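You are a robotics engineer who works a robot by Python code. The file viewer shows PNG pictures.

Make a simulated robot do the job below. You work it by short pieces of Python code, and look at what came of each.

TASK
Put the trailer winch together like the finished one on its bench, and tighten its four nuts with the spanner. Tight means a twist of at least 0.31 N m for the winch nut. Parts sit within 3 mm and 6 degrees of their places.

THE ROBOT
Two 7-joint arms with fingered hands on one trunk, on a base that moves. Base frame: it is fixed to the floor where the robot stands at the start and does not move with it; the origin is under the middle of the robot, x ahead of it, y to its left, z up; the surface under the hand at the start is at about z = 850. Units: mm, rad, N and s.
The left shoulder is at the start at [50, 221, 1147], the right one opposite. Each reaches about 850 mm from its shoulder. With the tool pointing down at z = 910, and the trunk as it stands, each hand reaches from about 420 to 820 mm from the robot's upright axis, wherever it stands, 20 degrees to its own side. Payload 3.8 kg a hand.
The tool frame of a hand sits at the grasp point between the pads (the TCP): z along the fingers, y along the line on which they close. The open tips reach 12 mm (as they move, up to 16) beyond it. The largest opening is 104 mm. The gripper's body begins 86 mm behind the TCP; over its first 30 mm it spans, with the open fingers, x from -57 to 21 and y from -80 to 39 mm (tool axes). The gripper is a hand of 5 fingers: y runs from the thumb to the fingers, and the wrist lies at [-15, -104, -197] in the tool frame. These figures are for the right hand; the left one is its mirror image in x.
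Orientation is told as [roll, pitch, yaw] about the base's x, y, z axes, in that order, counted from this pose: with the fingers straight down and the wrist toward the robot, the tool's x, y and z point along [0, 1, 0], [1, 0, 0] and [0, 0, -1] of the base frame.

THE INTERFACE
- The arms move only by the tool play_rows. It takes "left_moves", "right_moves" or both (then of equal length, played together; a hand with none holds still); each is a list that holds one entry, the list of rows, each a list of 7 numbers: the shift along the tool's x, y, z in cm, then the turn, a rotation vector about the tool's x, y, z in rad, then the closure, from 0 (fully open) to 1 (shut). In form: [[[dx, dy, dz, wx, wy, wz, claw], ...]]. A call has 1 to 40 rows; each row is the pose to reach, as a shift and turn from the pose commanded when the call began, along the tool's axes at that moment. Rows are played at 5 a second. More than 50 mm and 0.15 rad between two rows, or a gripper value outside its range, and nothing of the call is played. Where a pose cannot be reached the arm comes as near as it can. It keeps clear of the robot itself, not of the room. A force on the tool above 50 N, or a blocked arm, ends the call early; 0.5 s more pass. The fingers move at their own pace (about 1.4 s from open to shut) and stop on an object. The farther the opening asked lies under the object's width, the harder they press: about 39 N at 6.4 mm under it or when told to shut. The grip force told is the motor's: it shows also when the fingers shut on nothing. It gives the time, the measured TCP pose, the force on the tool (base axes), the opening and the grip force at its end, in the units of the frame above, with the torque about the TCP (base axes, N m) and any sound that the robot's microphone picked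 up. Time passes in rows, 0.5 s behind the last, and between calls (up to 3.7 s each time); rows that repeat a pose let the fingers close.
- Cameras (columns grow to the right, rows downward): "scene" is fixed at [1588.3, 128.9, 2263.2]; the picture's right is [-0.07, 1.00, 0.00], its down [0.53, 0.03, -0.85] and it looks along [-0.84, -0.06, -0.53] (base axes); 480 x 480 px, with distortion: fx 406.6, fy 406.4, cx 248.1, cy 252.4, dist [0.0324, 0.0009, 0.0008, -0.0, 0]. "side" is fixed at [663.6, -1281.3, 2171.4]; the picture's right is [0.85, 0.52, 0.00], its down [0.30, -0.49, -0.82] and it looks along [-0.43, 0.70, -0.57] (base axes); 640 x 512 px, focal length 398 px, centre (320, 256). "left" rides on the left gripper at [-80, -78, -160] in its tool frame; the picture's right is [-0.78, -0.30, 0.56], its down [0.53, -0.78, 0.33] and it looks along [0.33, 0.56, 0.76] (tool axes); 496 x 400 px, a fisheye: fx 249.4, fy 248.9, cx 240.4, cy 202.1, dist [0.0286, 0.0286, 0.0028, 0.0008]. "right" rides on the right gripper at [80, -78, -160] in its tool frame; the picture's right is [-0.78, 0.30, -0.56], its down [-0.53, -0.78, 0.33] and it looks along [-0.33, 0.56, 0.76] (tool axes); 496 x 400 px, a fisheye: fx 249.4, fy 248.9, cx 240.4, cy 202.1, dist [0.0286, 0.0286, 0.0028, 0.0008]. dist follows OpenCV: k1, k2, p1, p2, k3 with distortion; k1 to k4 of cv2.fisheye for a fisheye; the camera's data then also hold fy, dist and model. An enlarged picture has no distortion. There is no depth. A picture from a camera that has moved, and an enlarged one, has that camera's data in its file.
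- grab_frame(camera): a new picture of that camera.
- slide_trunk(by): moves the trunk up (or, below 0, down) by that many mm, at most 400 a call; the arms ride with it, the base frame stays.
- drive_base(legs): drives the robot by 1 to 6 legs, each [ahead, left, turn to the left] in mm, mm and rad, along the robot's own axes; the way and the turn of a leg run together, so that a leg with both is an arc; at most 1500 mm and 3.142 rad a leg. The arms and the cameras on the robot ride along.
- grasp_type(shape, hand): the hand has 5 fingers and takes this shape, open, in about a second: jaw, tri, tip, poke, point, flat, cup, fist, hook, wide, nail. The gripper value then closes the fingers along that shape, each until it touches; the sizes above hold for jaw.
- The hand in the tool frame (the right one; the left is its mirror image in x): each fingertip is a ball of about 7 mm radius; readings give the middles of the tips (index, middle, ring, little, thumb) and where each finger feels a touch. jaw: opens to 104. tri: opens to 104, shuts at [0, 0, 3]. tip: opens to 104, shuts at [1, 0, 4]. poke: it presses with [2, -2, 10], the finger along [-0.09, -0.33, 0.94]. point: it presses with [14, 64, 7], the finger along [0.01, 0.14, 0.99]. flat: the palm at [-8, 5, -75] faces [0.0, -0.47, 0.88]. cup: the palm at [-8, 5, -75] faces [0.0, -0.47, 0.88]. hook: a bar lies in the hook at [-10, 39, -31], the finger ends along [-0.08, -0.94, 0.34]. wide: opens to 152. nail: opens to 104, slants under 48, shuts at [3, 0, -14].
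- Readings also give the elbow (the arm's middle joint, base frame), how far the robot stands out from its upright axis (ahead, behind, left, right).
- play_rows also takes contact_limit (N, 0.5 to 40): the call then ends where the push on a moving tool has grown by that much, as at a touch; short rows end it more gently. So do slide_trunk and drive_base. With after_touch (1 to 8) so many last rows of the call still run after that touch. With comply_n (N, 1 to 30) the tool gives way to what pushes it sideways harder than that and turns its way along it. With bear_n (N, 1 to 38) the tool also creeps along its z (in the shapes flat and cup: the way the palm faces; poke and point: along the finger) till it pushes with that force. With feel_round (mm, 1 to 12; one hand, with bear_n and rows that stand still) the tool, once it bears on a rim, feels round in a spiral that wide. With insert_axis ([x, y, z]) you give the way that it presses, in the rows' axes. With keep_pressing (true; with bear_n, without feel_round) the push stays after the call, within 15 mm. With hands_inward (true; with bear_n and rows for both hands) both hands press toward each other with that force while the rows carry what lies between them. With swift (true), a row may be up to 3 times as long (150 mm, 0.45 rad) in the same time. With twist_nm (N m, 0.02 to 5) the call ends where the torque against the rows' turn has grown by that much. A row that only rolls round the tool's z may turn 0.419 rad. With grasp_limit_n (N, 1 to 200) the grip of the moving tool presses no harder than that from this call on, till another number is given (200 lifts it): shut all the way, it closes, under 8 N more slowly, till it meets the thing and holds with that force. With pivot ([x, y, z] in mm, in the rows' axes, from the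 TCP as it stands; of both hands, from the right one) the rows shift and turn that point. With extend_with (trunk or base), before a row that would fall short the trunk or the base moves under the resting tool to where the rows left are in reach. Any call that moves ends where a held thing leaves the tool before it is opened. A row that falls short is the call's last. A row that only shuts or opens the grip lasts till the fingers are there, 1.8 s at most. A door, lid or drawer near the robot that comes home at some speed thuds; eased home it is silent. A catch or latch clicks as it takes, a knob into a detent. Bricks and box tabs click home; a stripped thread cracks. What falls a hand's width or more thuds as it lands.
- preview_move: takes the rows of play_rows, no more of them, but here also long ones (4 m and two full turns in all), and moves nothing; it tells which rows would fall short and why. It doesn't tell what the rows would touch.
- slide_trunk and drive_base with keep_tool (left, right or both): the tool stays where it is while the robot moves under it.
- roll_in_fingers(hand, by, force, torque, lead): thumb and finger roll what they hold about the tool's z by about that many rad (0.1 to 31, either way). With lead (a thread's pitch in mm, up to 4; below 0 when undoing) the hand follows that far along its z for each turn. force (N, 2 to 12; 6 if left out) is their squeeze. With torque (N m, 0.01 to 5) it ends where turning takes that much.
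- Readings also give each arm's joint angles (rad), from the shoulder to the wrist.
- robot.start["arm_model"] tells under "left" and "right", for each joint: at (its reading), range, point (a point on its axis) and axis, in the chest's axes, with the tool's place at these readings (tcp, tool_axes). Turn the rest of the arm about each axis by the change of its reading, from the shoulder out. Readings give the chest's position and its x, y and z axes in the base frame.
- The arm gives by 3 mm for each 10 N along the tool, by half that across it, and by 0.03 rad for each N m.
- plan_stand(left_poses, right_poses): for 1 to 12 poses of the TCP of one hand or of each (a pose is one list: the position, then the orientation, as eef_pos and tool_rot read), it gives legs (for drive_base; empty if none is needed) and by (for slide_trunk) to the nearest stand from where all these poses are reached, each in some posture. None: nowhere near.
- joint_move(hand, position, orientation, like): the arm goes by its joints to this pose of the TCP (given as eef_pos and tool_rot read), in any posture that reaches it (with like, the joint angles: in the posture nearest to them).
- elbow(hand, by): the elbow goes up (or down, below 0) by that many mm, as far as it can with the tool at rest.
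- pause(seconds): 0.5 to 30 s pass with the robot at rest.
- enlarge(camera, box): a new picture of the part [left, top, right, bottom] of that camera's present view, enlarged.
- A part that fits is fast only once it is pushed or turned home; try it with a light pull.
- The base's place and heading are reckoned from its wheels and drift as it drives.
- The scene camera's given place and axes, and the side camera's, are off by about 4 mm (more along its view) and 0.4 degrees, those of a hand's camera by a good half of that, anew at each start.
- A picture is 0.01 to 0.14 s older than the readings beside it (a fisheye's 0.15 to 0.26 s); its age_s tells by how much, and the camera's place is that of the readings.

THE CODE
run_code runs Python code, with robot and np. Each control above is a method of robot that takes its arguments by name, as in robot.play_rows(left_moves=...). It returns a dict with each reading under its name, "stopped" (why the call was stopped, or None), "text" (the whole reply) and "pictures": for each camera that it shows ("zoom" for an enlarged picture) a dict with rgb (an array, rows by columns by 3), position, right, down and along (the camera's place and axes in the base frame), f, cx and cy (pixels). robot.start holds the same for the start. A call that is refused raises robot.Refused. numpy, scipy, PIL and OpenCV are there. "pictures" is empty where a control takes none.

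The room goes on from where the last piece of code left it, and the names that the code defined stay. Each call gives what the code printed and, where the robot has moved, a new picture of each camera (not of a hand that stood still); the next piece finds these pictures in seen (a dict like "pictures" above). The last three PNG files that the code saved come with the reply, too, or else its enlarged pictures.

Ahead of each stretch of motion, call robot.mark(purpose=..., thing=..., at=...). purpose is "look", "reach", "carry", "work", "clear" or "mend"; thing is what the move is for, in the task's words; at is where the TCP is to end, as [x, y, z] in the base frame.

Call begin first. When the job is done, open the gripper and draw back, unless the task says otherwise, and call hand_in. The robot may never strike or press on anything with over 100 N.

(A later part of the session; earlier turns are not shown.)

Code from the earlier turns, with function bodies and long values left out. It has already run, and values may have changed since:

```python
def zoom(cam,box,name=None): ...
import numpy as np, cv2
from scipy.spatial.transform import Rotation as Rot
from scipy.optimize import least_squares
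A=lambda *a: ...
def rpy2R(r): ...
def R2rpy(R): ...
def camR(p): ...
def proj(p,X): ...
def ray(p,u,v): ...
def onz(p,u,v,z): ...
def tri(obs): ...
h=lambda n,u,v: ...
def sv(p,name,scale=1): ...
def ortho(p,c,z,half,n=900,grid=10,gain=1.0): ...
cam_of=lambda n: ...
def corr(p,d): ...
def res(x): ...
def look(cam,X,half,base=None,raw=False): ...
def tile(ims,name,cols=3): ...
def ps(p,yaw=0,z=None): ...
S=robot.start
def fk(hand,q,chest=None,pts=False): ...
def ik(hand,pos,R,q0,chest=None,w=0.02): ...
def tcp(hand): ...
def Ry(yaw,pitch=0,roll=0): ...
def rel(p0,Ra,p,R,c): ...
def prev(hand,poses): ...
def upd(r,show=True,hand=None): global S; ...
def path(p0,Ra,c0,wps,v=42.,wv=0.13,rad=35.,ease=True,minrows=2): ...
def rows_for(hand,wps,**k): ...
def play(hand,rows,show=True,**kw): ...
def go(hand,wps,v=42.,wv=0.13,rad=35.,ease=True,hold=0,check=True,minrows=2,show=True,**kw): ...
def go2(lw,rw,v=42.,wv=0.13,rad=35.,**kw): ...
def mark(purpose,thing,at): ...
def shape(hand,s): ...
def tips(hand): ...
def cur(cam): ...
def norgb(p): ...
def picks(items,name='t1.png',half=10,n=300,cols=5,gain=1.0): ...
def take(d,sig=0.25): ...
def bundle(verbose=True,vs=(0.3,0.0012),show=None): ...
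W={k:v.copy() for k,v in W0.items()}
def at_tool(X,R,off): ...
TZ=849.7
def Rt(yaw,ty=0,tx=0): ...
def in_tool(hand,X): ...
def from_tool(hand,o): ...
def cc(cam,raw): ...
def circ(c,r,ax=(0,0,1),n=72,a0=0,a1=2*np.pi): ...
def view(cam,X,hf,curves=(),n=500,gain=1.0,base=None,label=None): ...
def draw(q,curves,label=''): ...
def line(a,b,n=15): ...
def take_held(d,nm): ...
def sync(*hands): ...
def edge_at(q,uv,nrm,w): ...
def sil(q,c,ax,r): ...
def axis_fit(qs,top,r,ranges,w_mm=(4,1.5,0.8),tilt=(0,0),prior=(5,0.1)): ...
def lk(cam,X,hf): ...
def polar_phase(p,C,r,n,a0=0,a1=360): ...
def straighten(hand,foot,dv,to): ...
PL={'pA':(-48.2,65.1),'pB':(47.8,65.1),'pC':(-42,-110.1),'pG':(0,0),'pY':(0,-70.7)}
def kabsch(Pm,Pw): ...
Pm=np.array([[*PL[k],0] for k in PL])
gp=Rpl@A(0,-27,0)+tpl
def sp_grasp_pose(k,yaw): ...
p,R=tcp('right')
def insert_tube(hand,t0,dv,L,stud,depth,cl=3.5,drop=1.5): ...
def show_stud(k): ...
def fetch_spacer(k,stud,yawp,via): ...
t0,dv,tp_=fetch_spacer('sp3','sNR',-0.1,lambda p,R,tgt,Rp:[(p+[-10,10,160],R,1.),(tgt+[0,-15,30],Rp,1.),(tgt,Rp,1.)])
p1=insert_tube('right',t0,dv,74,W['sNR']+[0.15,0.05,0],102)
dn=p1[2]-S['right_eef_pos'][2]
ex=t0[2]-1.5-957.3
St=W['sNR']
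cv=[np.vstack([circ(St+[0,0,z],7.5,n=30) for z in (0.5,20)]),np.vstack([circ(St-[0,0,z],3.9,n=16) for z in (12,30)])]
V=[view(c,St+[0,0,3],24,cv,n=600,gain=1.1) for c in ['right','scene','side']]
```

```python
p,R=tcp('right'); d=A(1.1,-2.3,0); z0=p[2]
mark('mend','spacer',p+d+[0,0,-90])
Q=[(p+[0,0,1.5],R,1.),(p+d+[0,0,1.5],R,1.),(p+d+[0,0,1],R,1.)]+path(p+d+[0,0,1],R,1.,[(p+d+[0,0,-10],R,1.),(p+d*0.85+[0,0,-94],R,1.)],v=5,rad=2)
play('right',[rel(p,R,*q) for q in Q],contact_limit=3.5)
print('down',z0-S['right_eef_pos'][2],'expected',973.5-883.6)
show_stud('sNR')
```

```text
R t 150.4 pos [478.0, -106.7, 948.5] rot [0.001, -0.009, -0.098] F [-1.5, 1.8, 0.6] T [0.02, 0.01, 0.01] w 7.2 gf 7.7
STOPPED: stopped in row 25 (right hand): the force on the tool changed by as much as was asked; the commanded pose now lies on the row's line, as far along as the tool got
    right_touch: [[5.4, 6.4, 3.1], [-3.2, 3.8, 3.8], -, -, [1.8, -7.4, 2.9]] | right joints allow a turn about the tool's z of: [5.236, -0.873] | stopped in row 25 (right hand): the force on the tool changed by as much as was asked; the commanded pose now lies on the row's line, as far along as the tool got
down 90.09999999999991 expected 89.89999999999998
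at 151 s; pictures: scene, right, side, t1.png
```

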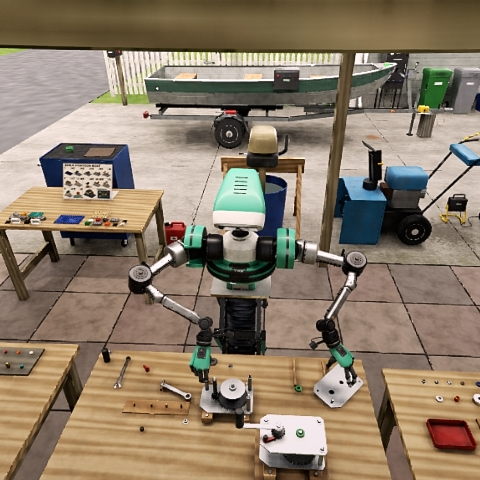

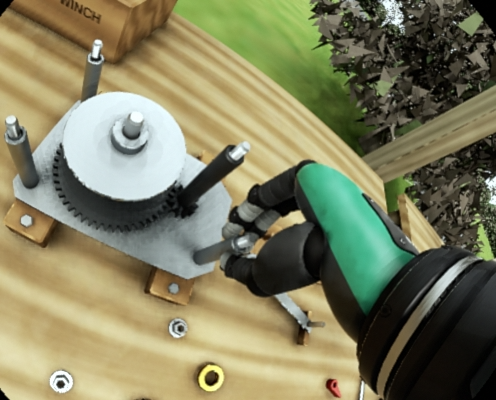

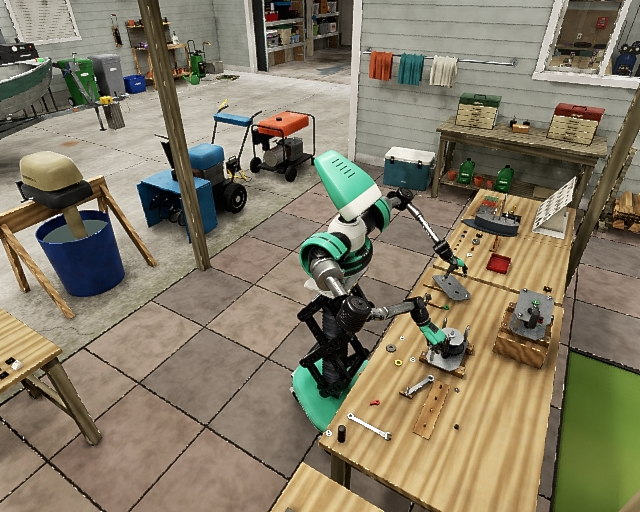

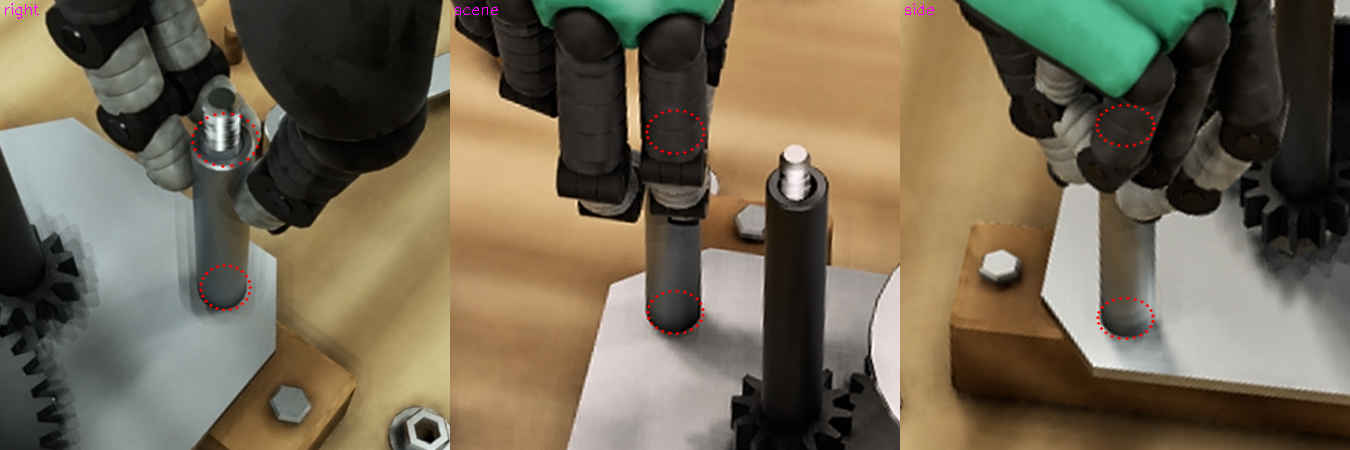

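```python
p,R=tcp('right'); Y=W['ybush']
mark('clear','spacer',p+[0,0,40])
play('right',[[0,0,0,0,0,0,0.72]],show=False)
mark('reach','yellow bush',[Y[0],Y[1],850])
go('right',[(p+[0,0,55],R,0.7),([Y[0]+10,Y[1],990],Ry(-0.2),0.3),([Y[0],Y[1],905],Ry(-0.2),0.0)],rad=[20,50])
shape('right','nail')
mark('reach','cover plate',gp)
shape('left','wide'); sync('left')
picks([('left','pG',14),('left','pY',14),('left','pC'),('left','pA'),('left','pP'),('left','gbush',18),('scene','pB',10),('side','pB',10),('side','pC',10),('right','ybush',18)])
print(S['left_fingertips'])
tp=tips('left')
tile([view('left',tp[0],30,n=450)[0],view('left',tp[4],30,n=450)[0],view('scene',tcp('left')[0],110,n=450)[0],view('side',tcp('left')[0],110,n=450)[0]],'t2.png',4)
```

```text
R t 154.8 pos [360.7, -168.3, 905.5] rot [0.004, -0.002, -0.202] F [0.3, 0.3, -0.1] T [0.0, -0.05, 0.01] w 93.1 gf 0.2
    right joints allow a turn about the tool's z of: [5.061, -1.047]
right nail [[1.1, 58.6, 1.4], [-8.7, -3.0, -45.4], [-24.6, -6.8, -56.3], [-35.6, -7.4, -61.4], [-0.5, -58.9, 0.4]] 98.3
left wide [[-7.2, 82.1, -12.2], [11.0, 82.0, -13.7], [27.6, 76.1, -13.9], [45.8, 70.8, -31.5], [-0.5, -84.3, -14.8]] 150.9
[[-7.2, 82.1, -12.2], [11.0, 82.0, -13.7], [27.6, 76.1, -13.9], [45.8, 70.8, -31.5], [-0.5, -84.3, -14.8]]
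at 157 s; pictures: scene, right, left, side, t1.png, t2.png
```

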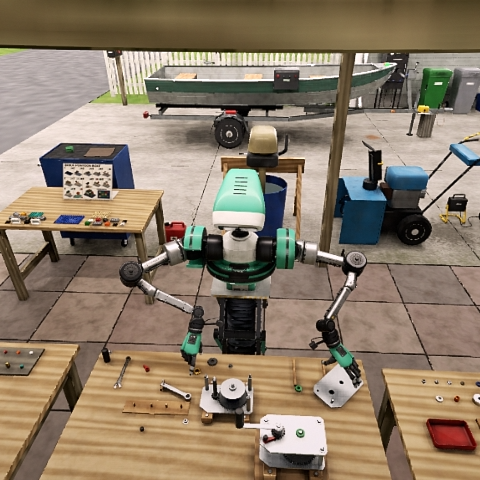

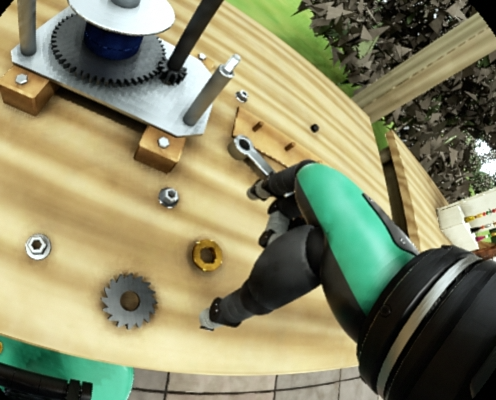

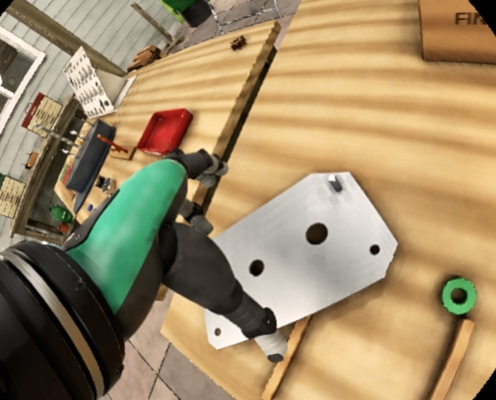

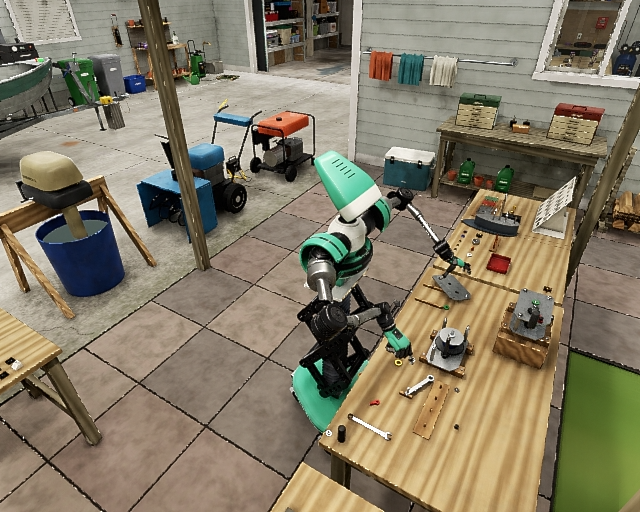

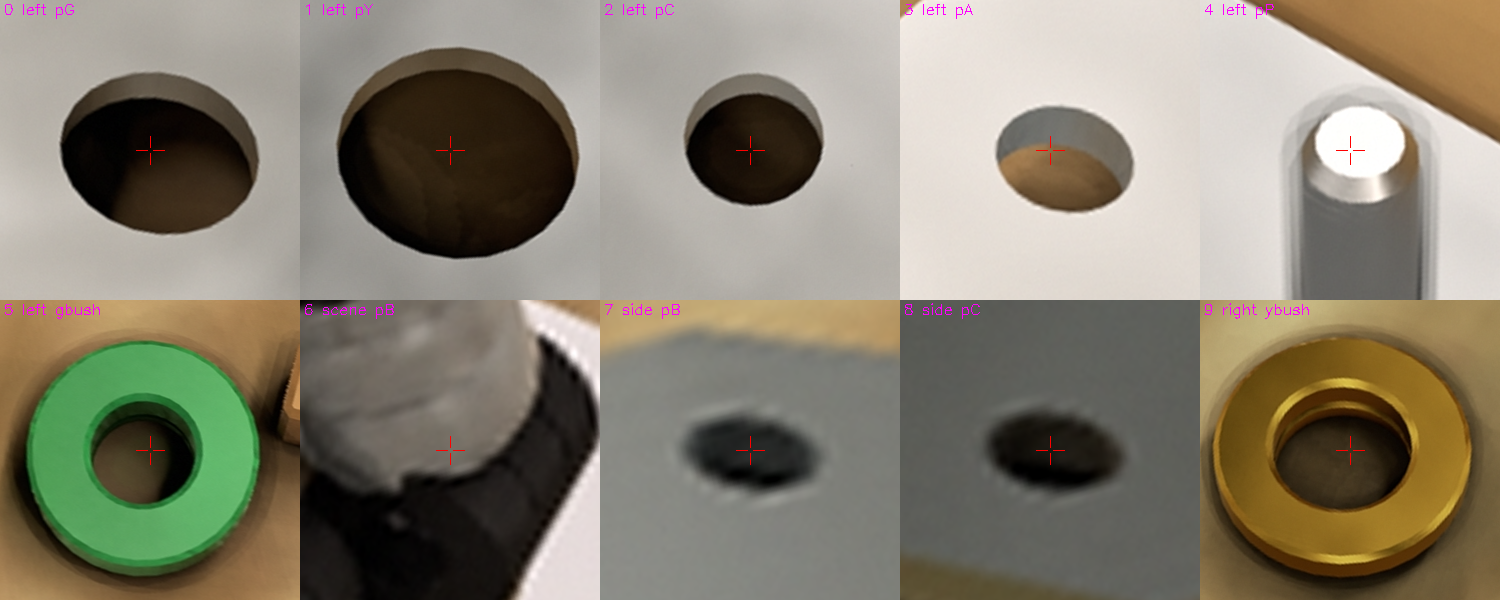

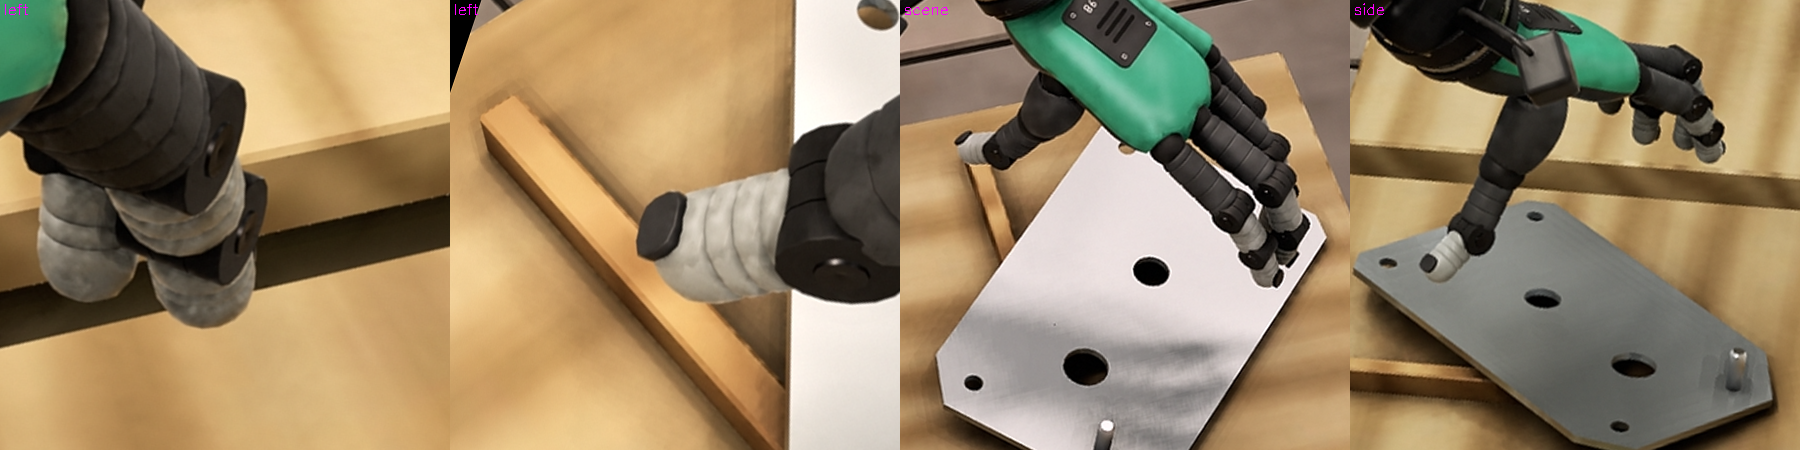

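```python
take({0:(160,153),1:(458,153),2:(754,139),3:(1065,159),4:(1360,141),5:(143,451),7:(751,452),8:(1056,450),9:(1343,444)})
bundle(False); sync()
Rpl,tpl=kabsch(Pm,np.array([W[k] for k in PL])); yawP=Rot.from_matrix(Rpl).as_euler('xyz')[2]; print(tpl,Rot.from_matrix(Rpl).as_euler('xyz'),Rpl.T@(W['pP']-tpl))
OUT=A([[66,70],[55,81],[-55,81],[-66,70],[-66,-105],[-48,-129],[40,-129],[66,-94],[66,70]])
def outline(Rp,tp,z=0,step=4):
    return np.vstack([np.linspace(np.r_[a,z],np.r_[b,z],int(np.linalg.norm(b-a)/step)+1) for a,b in zip(OUT[:-1],OUT[1:])])@Rp.T+tp
Rd=Rt(yawP,0,0.21)
ball=Rpl@A(66+7+6,-21-11,0)+tpl; ball[2]=TZ+8
tgt=at_tool(ball,Rd,[-7,76,-7]); print(tgt)
mark('reach','cover plate',tgt)
go('left',[(tgt+[0,0,14],Rd,0.09)],v=20,hold=1)
print(S['left_fingertips']); print(tips('left')); print((tips('left')-tpl)@Rpl)
tp=tips('left'); cv=[outline(Rpl,tpl)]
tile([view('left',tp[0],40,cv,n=450)[0],view('left',tp[4],40,cv,n=450)[0],view('scene',tcp('left')[0],125,cv,n=450)[0],view('side',tcp('left')[0],125,cv,n=450)[0]],'t2.png',4)
```

```text
sync left by landmarks, shift [-0.79  1.07  0.25]
sync right by landmarks, shift [-0.15 -0.97 -0.39]
[391.56 454.91 864.01] [0.   0.15 0.83] [  30.41 -110.65   20.62]
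[411.62 439.81 866.7 ]
L t 158.4 pos [413.0, 438.5, 880.7] rot [-0.001, 0.208, 0.832] F [0.3, -0.1, 0.2] T [0.01, 0.0, 0.01] w 141.1 gf 5.7
    left joints allow a turn about the tool's z of: [0.698, -2.443]
[[-6.4, 75.0, -7.8], [11.0, 77.3, -9.1], [27.0, 76.4, -12.2], [43.2, 72.9, -31.6], [0.7, -74.0, -6.8]]
[[468.23 489.64 872.85]
 [457.06 503.22 873.63]
 [445.06 513.81 876.83]
 [433.46 525.16 896.52]
 [364.67 386.49 902.63]]
[[ 75.06 -33.35  20.38]
 [ 77.45 -15.96  21.5 ]
 [ 76.75   0.05  24.61]
 [ 74.39  16.31  44.14]
 [-73.75 -26.05  27.92]]
at 158 s; pictures: scene, left, side, t2.png
```

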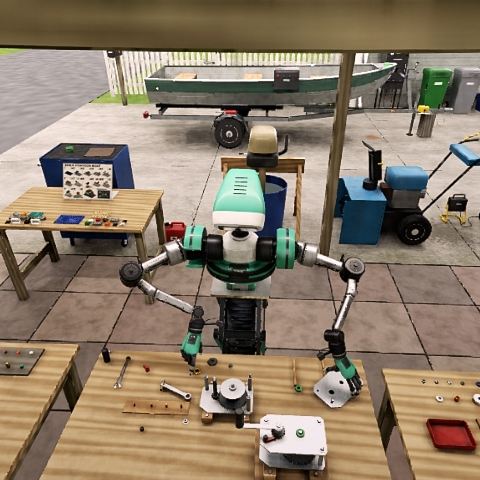

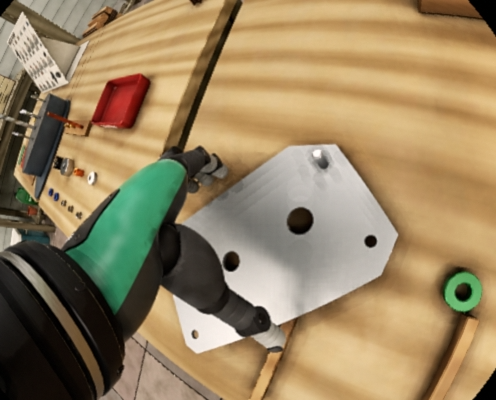

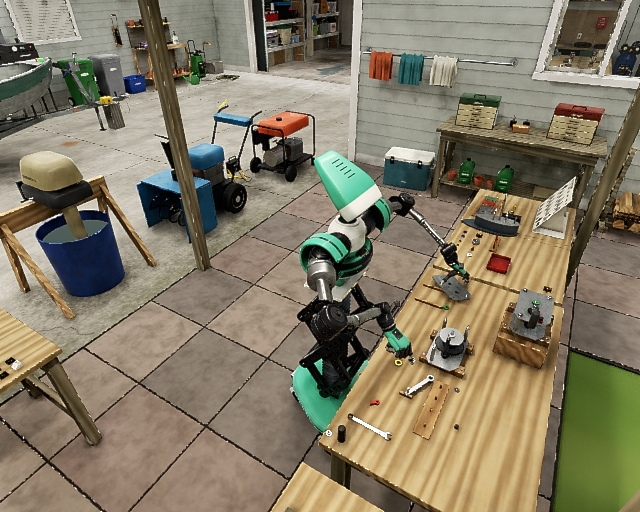

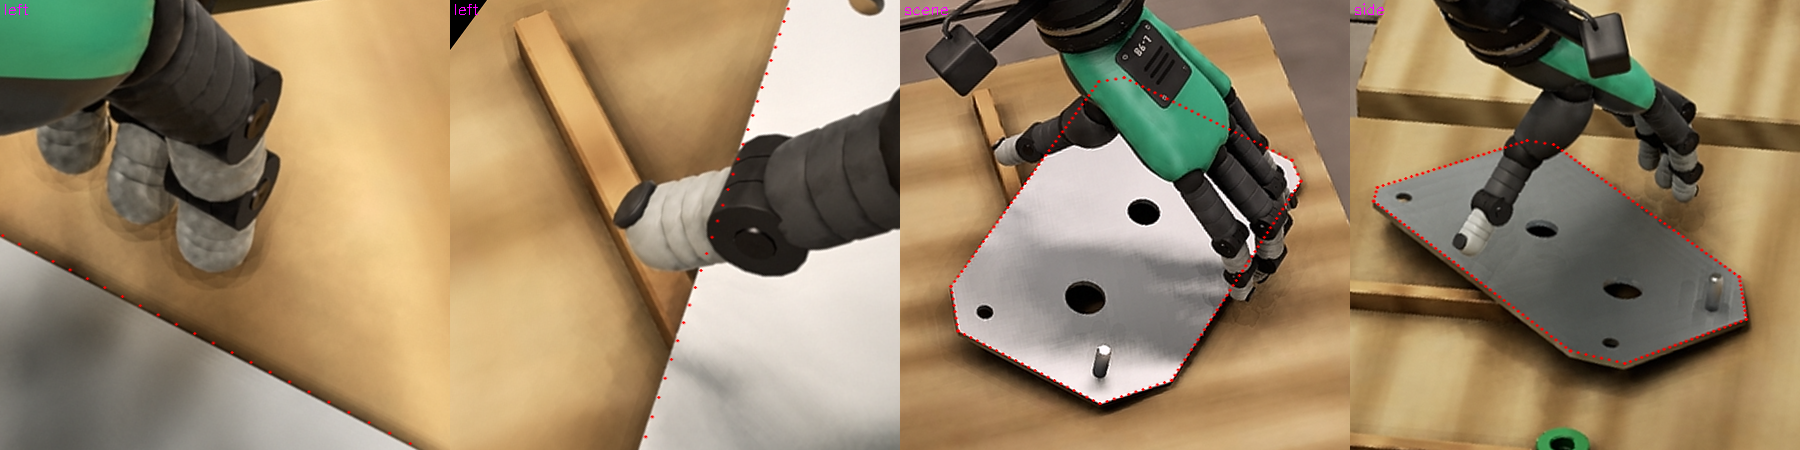

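```python
qa=view('left',tp[4],40,n=450)[1]; qb=view('side',tcp('left')[0],125,n=450)[1]
hub,e=tri([(qa,300,240),(qb,144,208)]); print('thumb joint in tool',in_tool('left',hub),e)
p,R=tcp('left'); u=A(np.cos(yawP),np.sin(yawP),0)
go('left',[(p+u*1.5+[0,0,-19],)],v=3,ease=False,contact_limit=2.5)
print(S['left_fingertips']); print(tips('left'))
```

```text
thumb joint in tool [ -4.75 -64.42 -26.66] [2.76 2.76]
L t 160.4 pos [412.9, 440.0, 867.8] rot [-0.003, 0.204, 0.831] F [-0.1, -0.5, 1.2] T [0.06, -0.05, -0.02] w 139.1 gf 0.1
STOPPED: stopped in row 7 (left hand): the force on the tool changed by as much as was asked; the commanded pose now lies on the row's line, as far along as the tool got
    left_touch: [-, [8.8, 80.9, 0.3], -, -, -] | left joints allow a turn about the tool's z of: [0.698, -2.269] | stopped in row 7 (left hand): the force on the tool changed by as much as was asked; the commanded pose now lies on the row's line, as far along as the tool got
[[-6.4, 76.4, -7.8], [10.6, 76.2, -7.1], [27.0, 76.4, -12.2], [44.7, 73.0, -31.8], [0.1, -76.9, -8.8]]
[[469.11 492.13 859.98]
 [456.32 503.33 859.28]
 [445.02 515.3  864.19]
 [432.33 527.74 884.02]
 [363.24 385.78 892.  ]]
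at 160 s; pictures: scene, left, side, 553_zoom.png, 554_zoom.png
```

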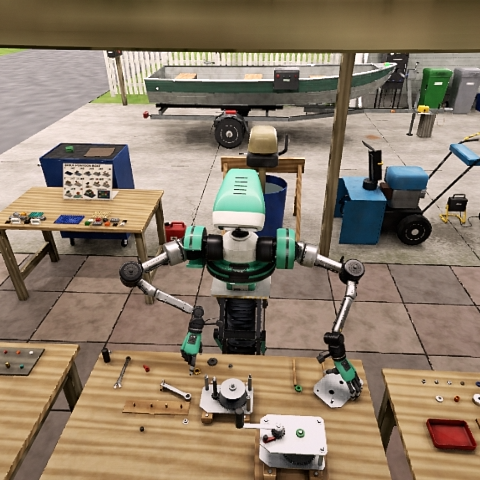

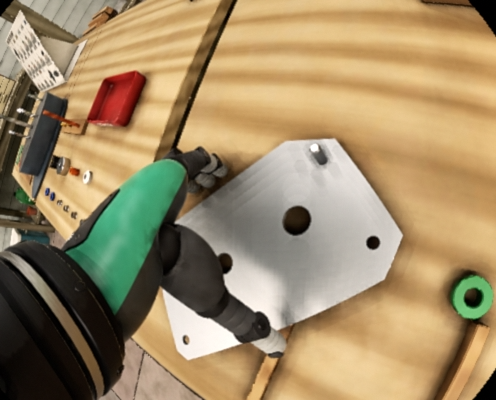

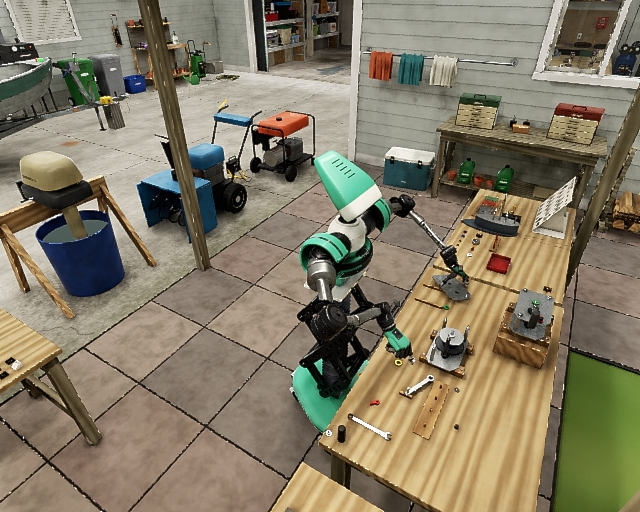

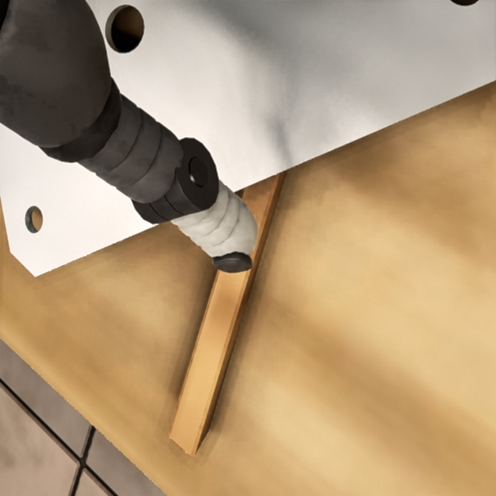

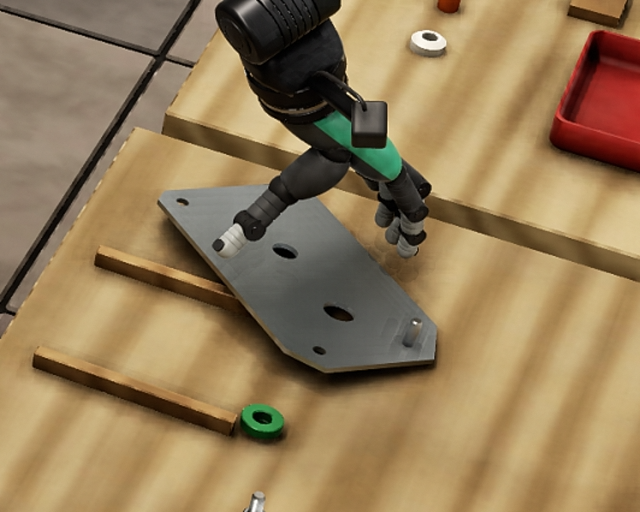

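```python
p,R=tcp('left')
mark('work','cover plate',p-u*46)
go('left',[(p-u*48,)],v=5,contact_limit=12)
print(S['left_fingertips']); 
cv=[outline(Rpl,tpl-u*42)]
tile([view('left',tips('left')[0],60,cv,n=600)[0],view('scene',tcp('left')[0],135,cv,n=600)[0],view('side',tcp('left')[0],135,cv,n=600)[0]],'t2.png',4)
```

```text
L t 163.3 pos [381.3, 410.1, 867.9] rot [0.005, 0.201, 0.841] F [3.9, 9.8, 0.3] T [0.14, -0.13, 0.2] w 140.7 gf 0.0
    left_touch: [[-5.7, 76.9, -4.4], [10.0, 83.8, -1.8], -, -, -] | left joints allow a turn about the tool's z of: [0.698, -1.92]
[[-6.8, 76.8, -8.6], [13.5, 80.9, -8.8], [27.0, 76.4, -12.2], [44.7, 73.0, -31.8], [0.1, -76.9, -8.8]]
at 163 s; pictures: scene, left, side, t2.png
```

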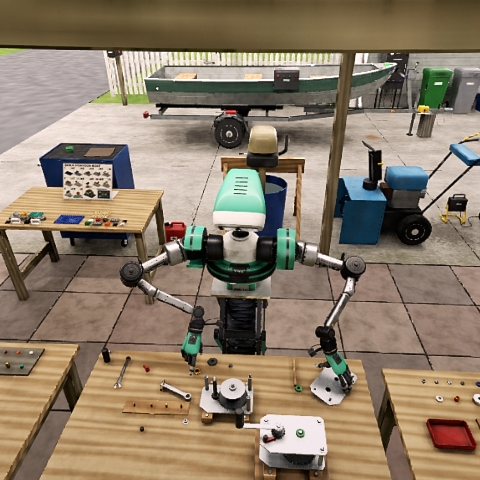

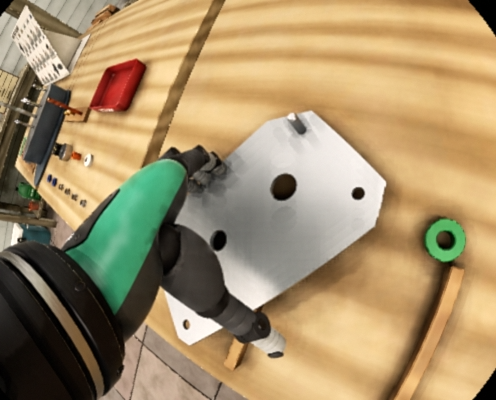

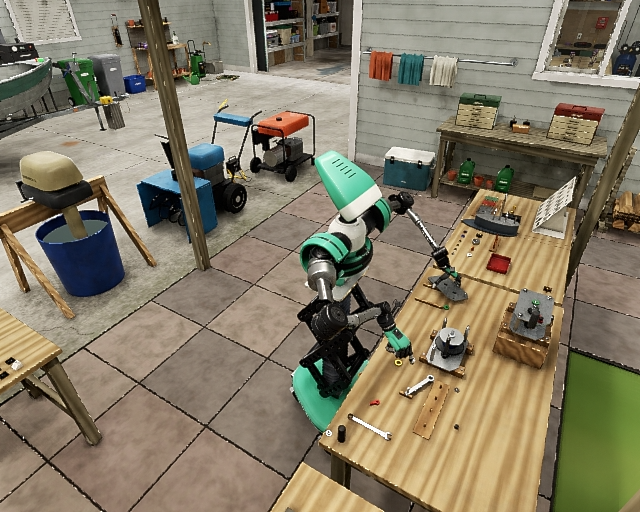

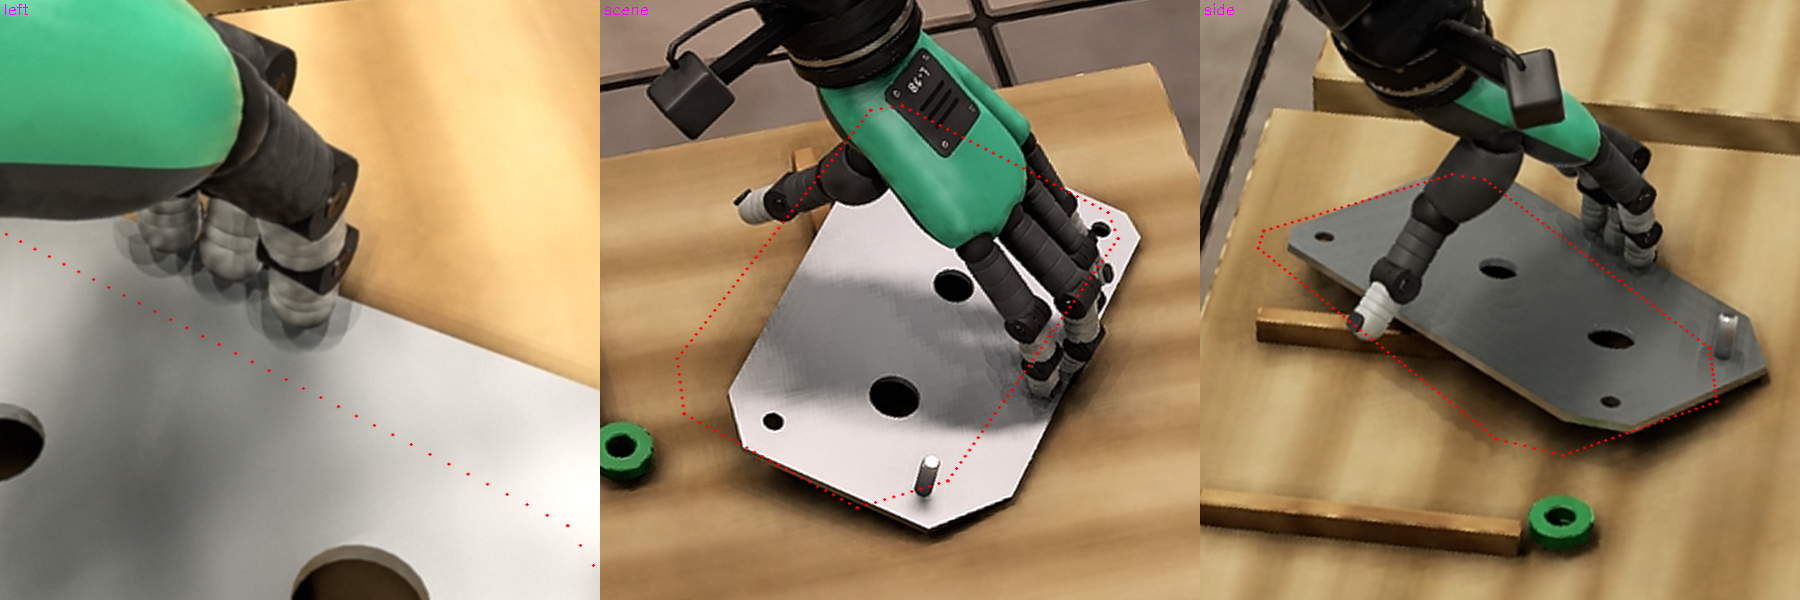

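```python
p,R=tcp('left')
mark('work','cover plate',p+u*16+[0,0,16])
go('left',[(p+u*6+[0,0,2],R),(p+u*14+[0,0,16],Rt(yawP+0.1,0,0.14),0.03)],v=6,rad=3,hold=1)
sync('left'); cv=[outline(Rpl,tpl-u*22)]
V=[view(c,tpl-u*22+[15,-15,0],135,cv,n=640) for c in ['left','scene','side']]
tile([v[0] for v in V],'t2.png',4)
```

```text
L t 165.1 pos [389.2, 414.3, 882.3] rot [-0.003, 0.151, 0.928] F [1.0, -0.5, 0.6] T [0.0, 0.0, 0.0] w 146.9 gf 0.0
    left joints allow a turn about the tool's z of: [0.873, -1.92]
at 165 s; pictures: scene, left, side, t2.png
```

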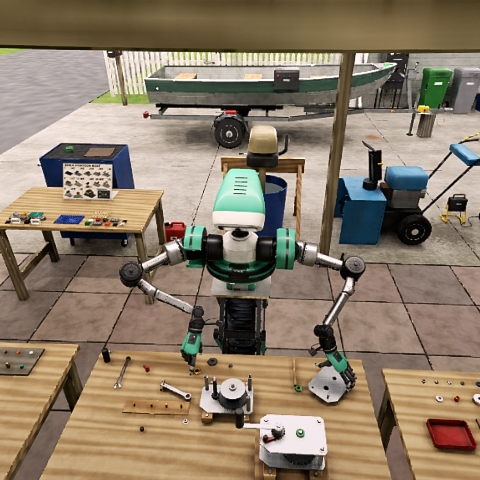

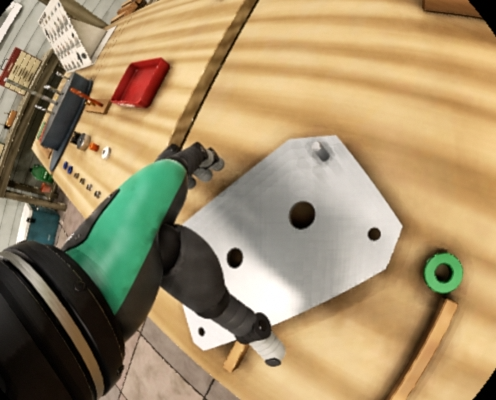

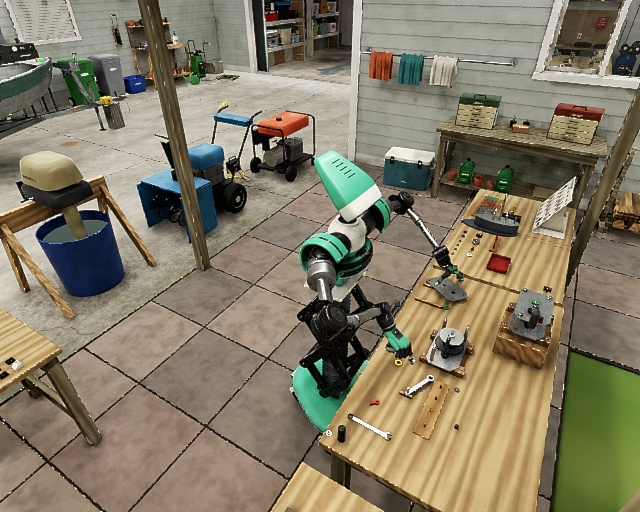

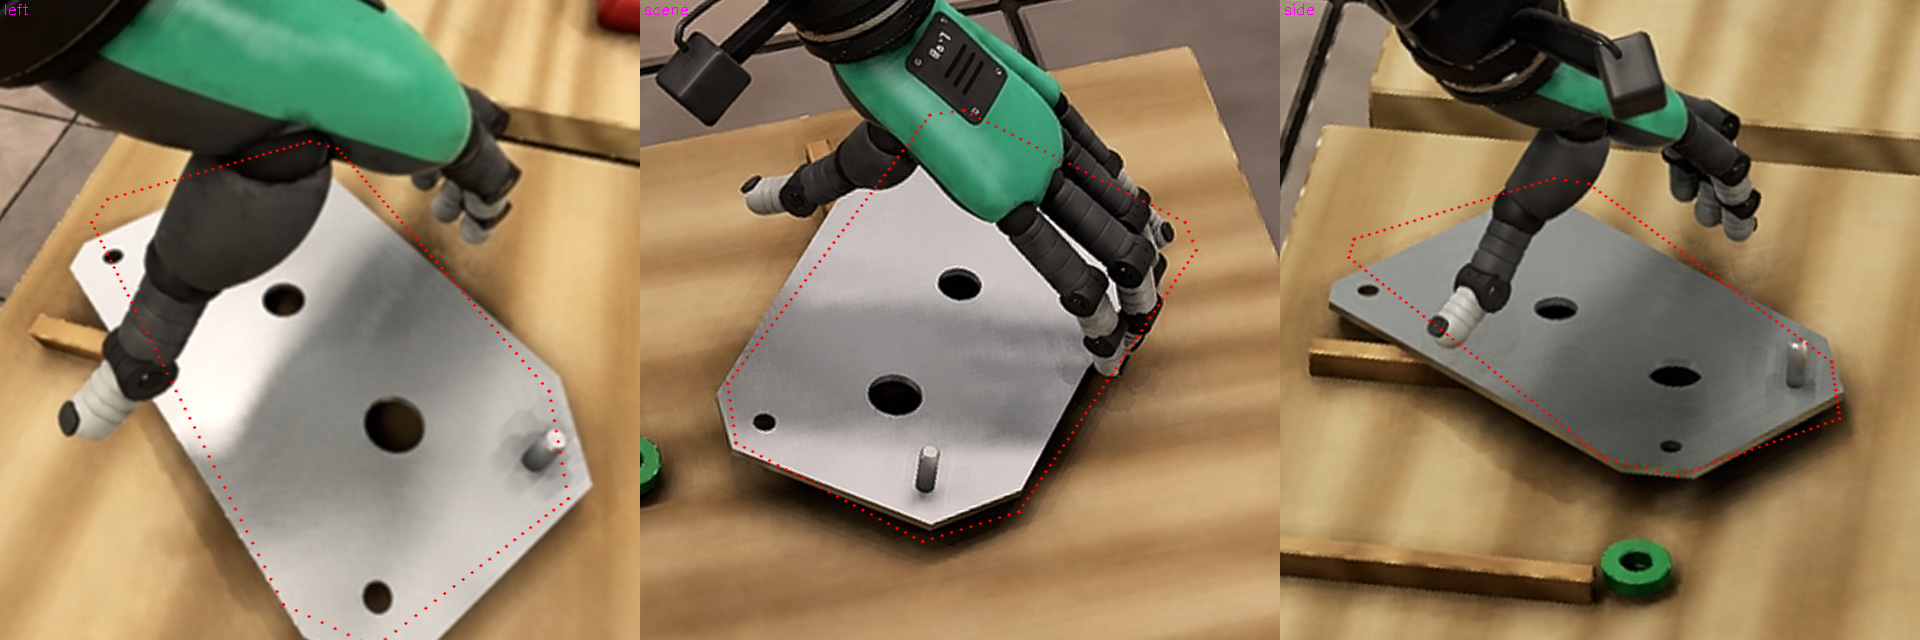

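```python
ql,qs_,qd=[v[1] for v in V]
PL3={k:A(*PL[k],0) for k in PL}; PL3['pP']=A(30.4,-110.7,20.6)
def plate_fit(obs,Rp,tp):
    def f(x):
        R_=Rot.from_rotvec(x[3:]).as_matrix()@Rp; r=[]
        for k,q,uu,vv in obs:
            X=R_@PL3[k]+tp+x[:3]; r+=list((proj(q,X)[0]-[uu,vv])*np.linalg.norm(X-q['position'])/q['f'])
        return np.array(r)
    s=least_squares(f,np.zeros(6),loss='soft_l1',f_scale=0.4); R_=Rot.from_rotvec(s.x[3:]).as_matrix()@Rp
    print('plate',tp+s.x[:3],Rot.from_matrix(R_).as_euler('xyz').round(4).tolist(),'res',np.abs(s.fun).max().round(2)); return R_,tp+s.x[:3]
Rp2,tp2=plate_fit([('pG',ql,283,300),('pG',qs_,319,284),('pG',qd,275,307),('pY',ql,394,425),('pY',qs_,254,395),('pY',qd,395,375),('pC',ql,377,597),('pC',qs_,124,422),('pC',qd,390,446),('pA',ql,113,256),('pA',qd,88,290),('pP',ql,556,440),('pP',qs_,291,452),('pP',qd,518,347)],Rpl,tpl)
for pt in [(66,70),(55,81),(66,5),(66,-16),(66,-33),(66,-50),(-66,-27),(-73,-27),(0,-21.5)]: print(pt,Rp2@A(*pt,-4)+tp2-[0,0,TZ])
cv=[outline(Rp2,tp2)]; tile([draw(v[1],cv) for v in V],'t2.png')
```

```text
plate [373.21 428.   864.71] [-0.0665, 0.0915, 0.9282] res 2.43
(66, 70) [356.42 521.68   0.38]
(55, 81) [341.03 519.43   0.66]
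(66, 5) [408.58 483.13   4.68]
(66, -16) [425.43 470.67   6.07]
(66, -33) [439.07 460.59   7.19]
(66, -50) [452.71 450.51   8.32]
(-66, -27) [355.48 358.92  18.85]
(-73, -27) [351.31 353.34  19.49]
(0, -21.5) [390.46 414.8   12.46]
at 165 s; pictures: t2.png
```

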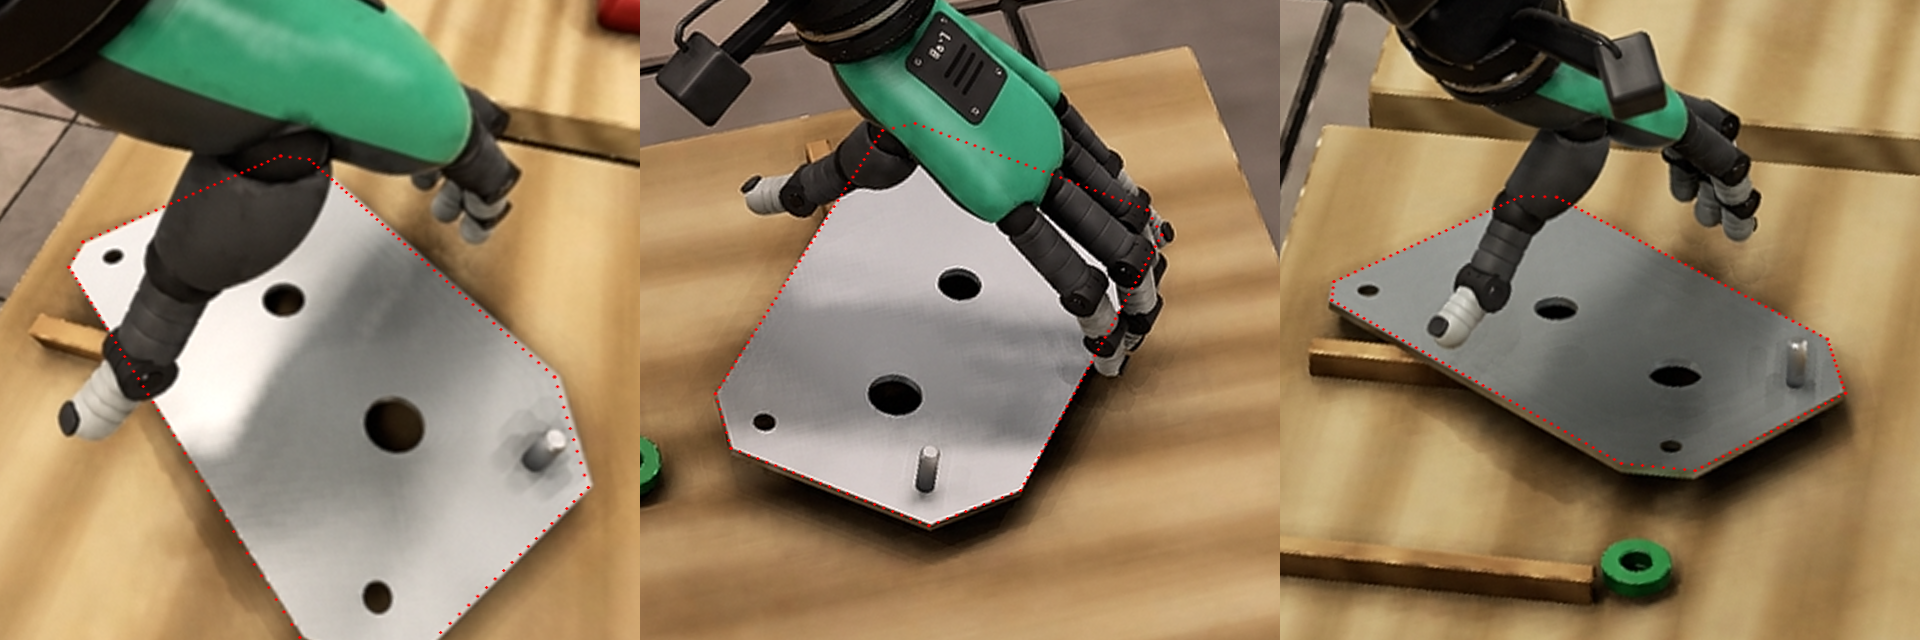

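```python
def R_on_plate(Rp,tx=0): return np.stack([Rp[:,1],Rp[:,0],-Rp[:,2]],1)@Rot.from_rotvec([tx,0,0]).as_matrix()
Rg=R_on_plate(Rp2,-0.035)
ballM=Rp2@A(73,-16,-1.5)+tp2; print(ballM-[0,0,TZ]); ballM[2]=TZ+8.8
tgt=at_tool(ballM,Rg,[11,75,-6.3]); print(tgt,R2rpy(Rg))
mark('reach','cover plate',tgt)
go('left',[(tgt+[0,0,10],Rg,0.04),(tgt,Rg,0.05)],v=6,rad=4,hold=1,contact_limit=3)
sync('left'); print(S['left_fingertips']); print((tips('left')-tp2)@Rp2, tips('left')[:,2]-TZ)
tp=tips('left'); cv=[outline(Rp2,tp2)]
tile([view('left',tp[0],35,cv,n=450)[0],view('left',tp[4],35,cv,n=450)[0],view('scene',tp[0],35,cv,n=450)[0],view('side',tp[4],35,cv,n=450)[0]],'t2.png',4)
```

```text
[429.61 476.54   7.91]
[393.83 409.43 857.19] [-0.07  0.06  0.93]
L t 166.8 pos [393.3, 409.2, 857.6] rot [-0.061, 0.055, 0.926] F [0.2, -0.3, -0.5] T [-0.01, -0.01, 0.01] w 144.2 gf 0.1
    left joints allow a turn about the tool's z of: [0.873, -1.745]
[[-5.7, 78.3, -11.5], [11.1, 79.4, -10.2], [27.4, 80.2, -13.9], [45.1, 75.3, -35.1], [0.3, -80.2, -10.6]]
[[ 76.36 -32.78   4.53]
 [ 77.57 -15.98   3.34]
 [ 78.31   0.3    7.14]
 [ 72.73  17.94  28.23]
 [-81.98 -26.08  -1.98]] [14.71 12.3  14.93 35.23 22.26]
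at 167 s; pictures: scene, left, side, t2.png
```

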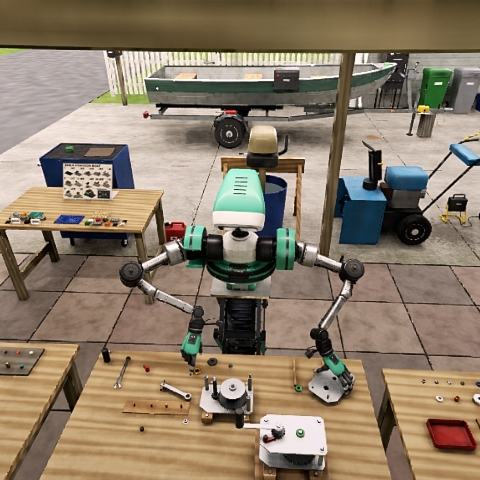

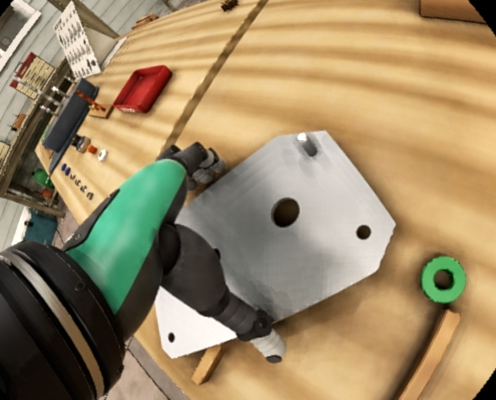

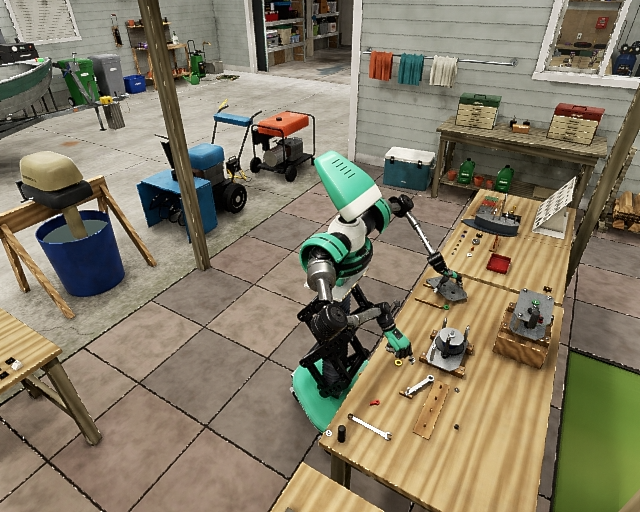

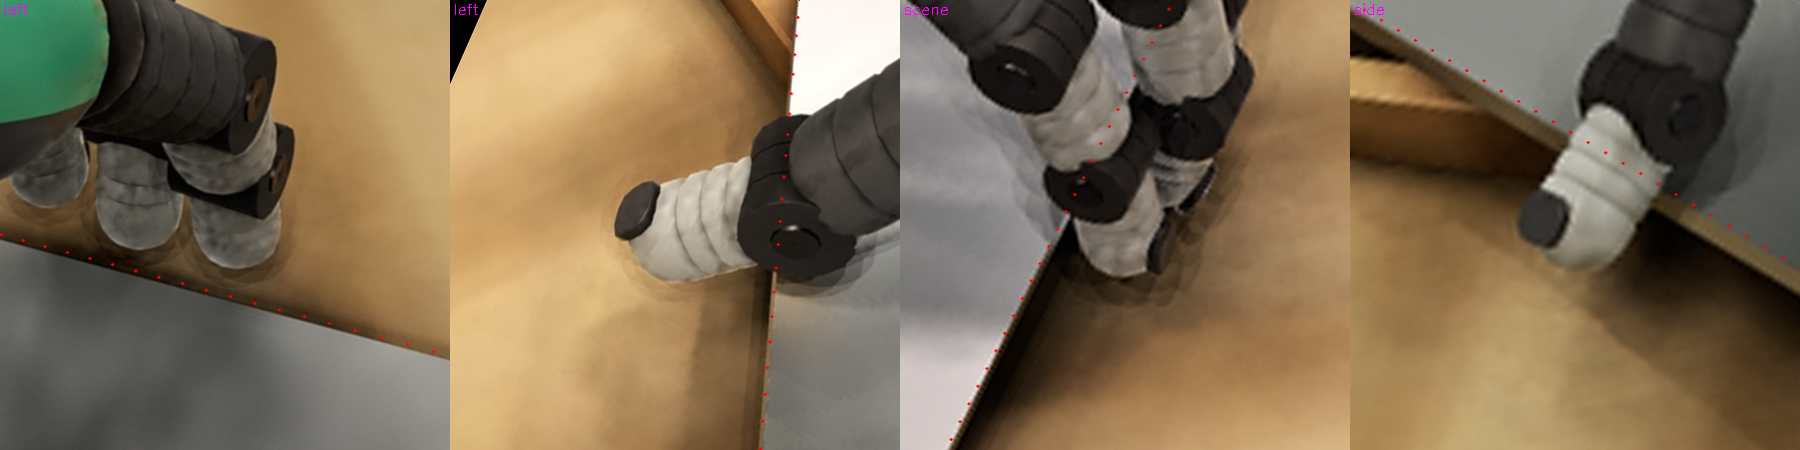

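```python
p,R=tcp('left'); r=[0,0.15,0.08,0,0,0]
play('left',[r+[0.05],r+[1.0],r+[1.0],r+[1.0],r+[1.0]],grasp_limit_n=25)
sync('left'); print(S['left_fingertips']); print((tips('left')-tp2)@Rp2, tips('left')[:,2]-TZ)
tp=tips('left'); cv=[outline(Rp2,tp2)]
tile([view('left',tp[0],35,cv,n=450)[0],view('left',tp[4],35,cv,n=450)[0],view('scene',tp[0],35,cv,n=450)[0],view('side',tp[4],35,cv,n=450)[0]],'t2.png',4)
```

```text
L t 168.7 pos [395.4, 410.9, 859.9] rot [-0.06, 0.05, 0.924] F [0.8, 1.9, 5.4] T [0.09, -0.1, -0.15] w 127.3 gf 24.7
    left_mean force: [1.26, 2.2, 4.85] | left_touch: [[-5.8, 66.7, -3.8], [10.8, 66.8, -2.2], [27.6, 66.5, -3.5], -, [0.4, -66.2, -8.6]] | right_mean force: [-0.06, -0.15, 0.11] | left joints allow a turn about the tool's z of: [0.873, -1.745]
[[-6.3, 70.7, -5.7], [10.9, 71.2, -2.1], [27.1, 70.2, -5.9], [43.3, 59.1, -20.3], [-1.1, -72.0, -5.2]]
[[ 71.5  -34.58   2.53]
 [ 72.26 -17.37  -0.95]
 [ 71.2   -1.18   2.88]
 [ 59.6   15.02  16.88]
 [-71.01 -28.48  -3.97]] [13.28  8.61 11.45 25.35 19.44]
at 169 s; pictures: scene, left, side, t2.png
```

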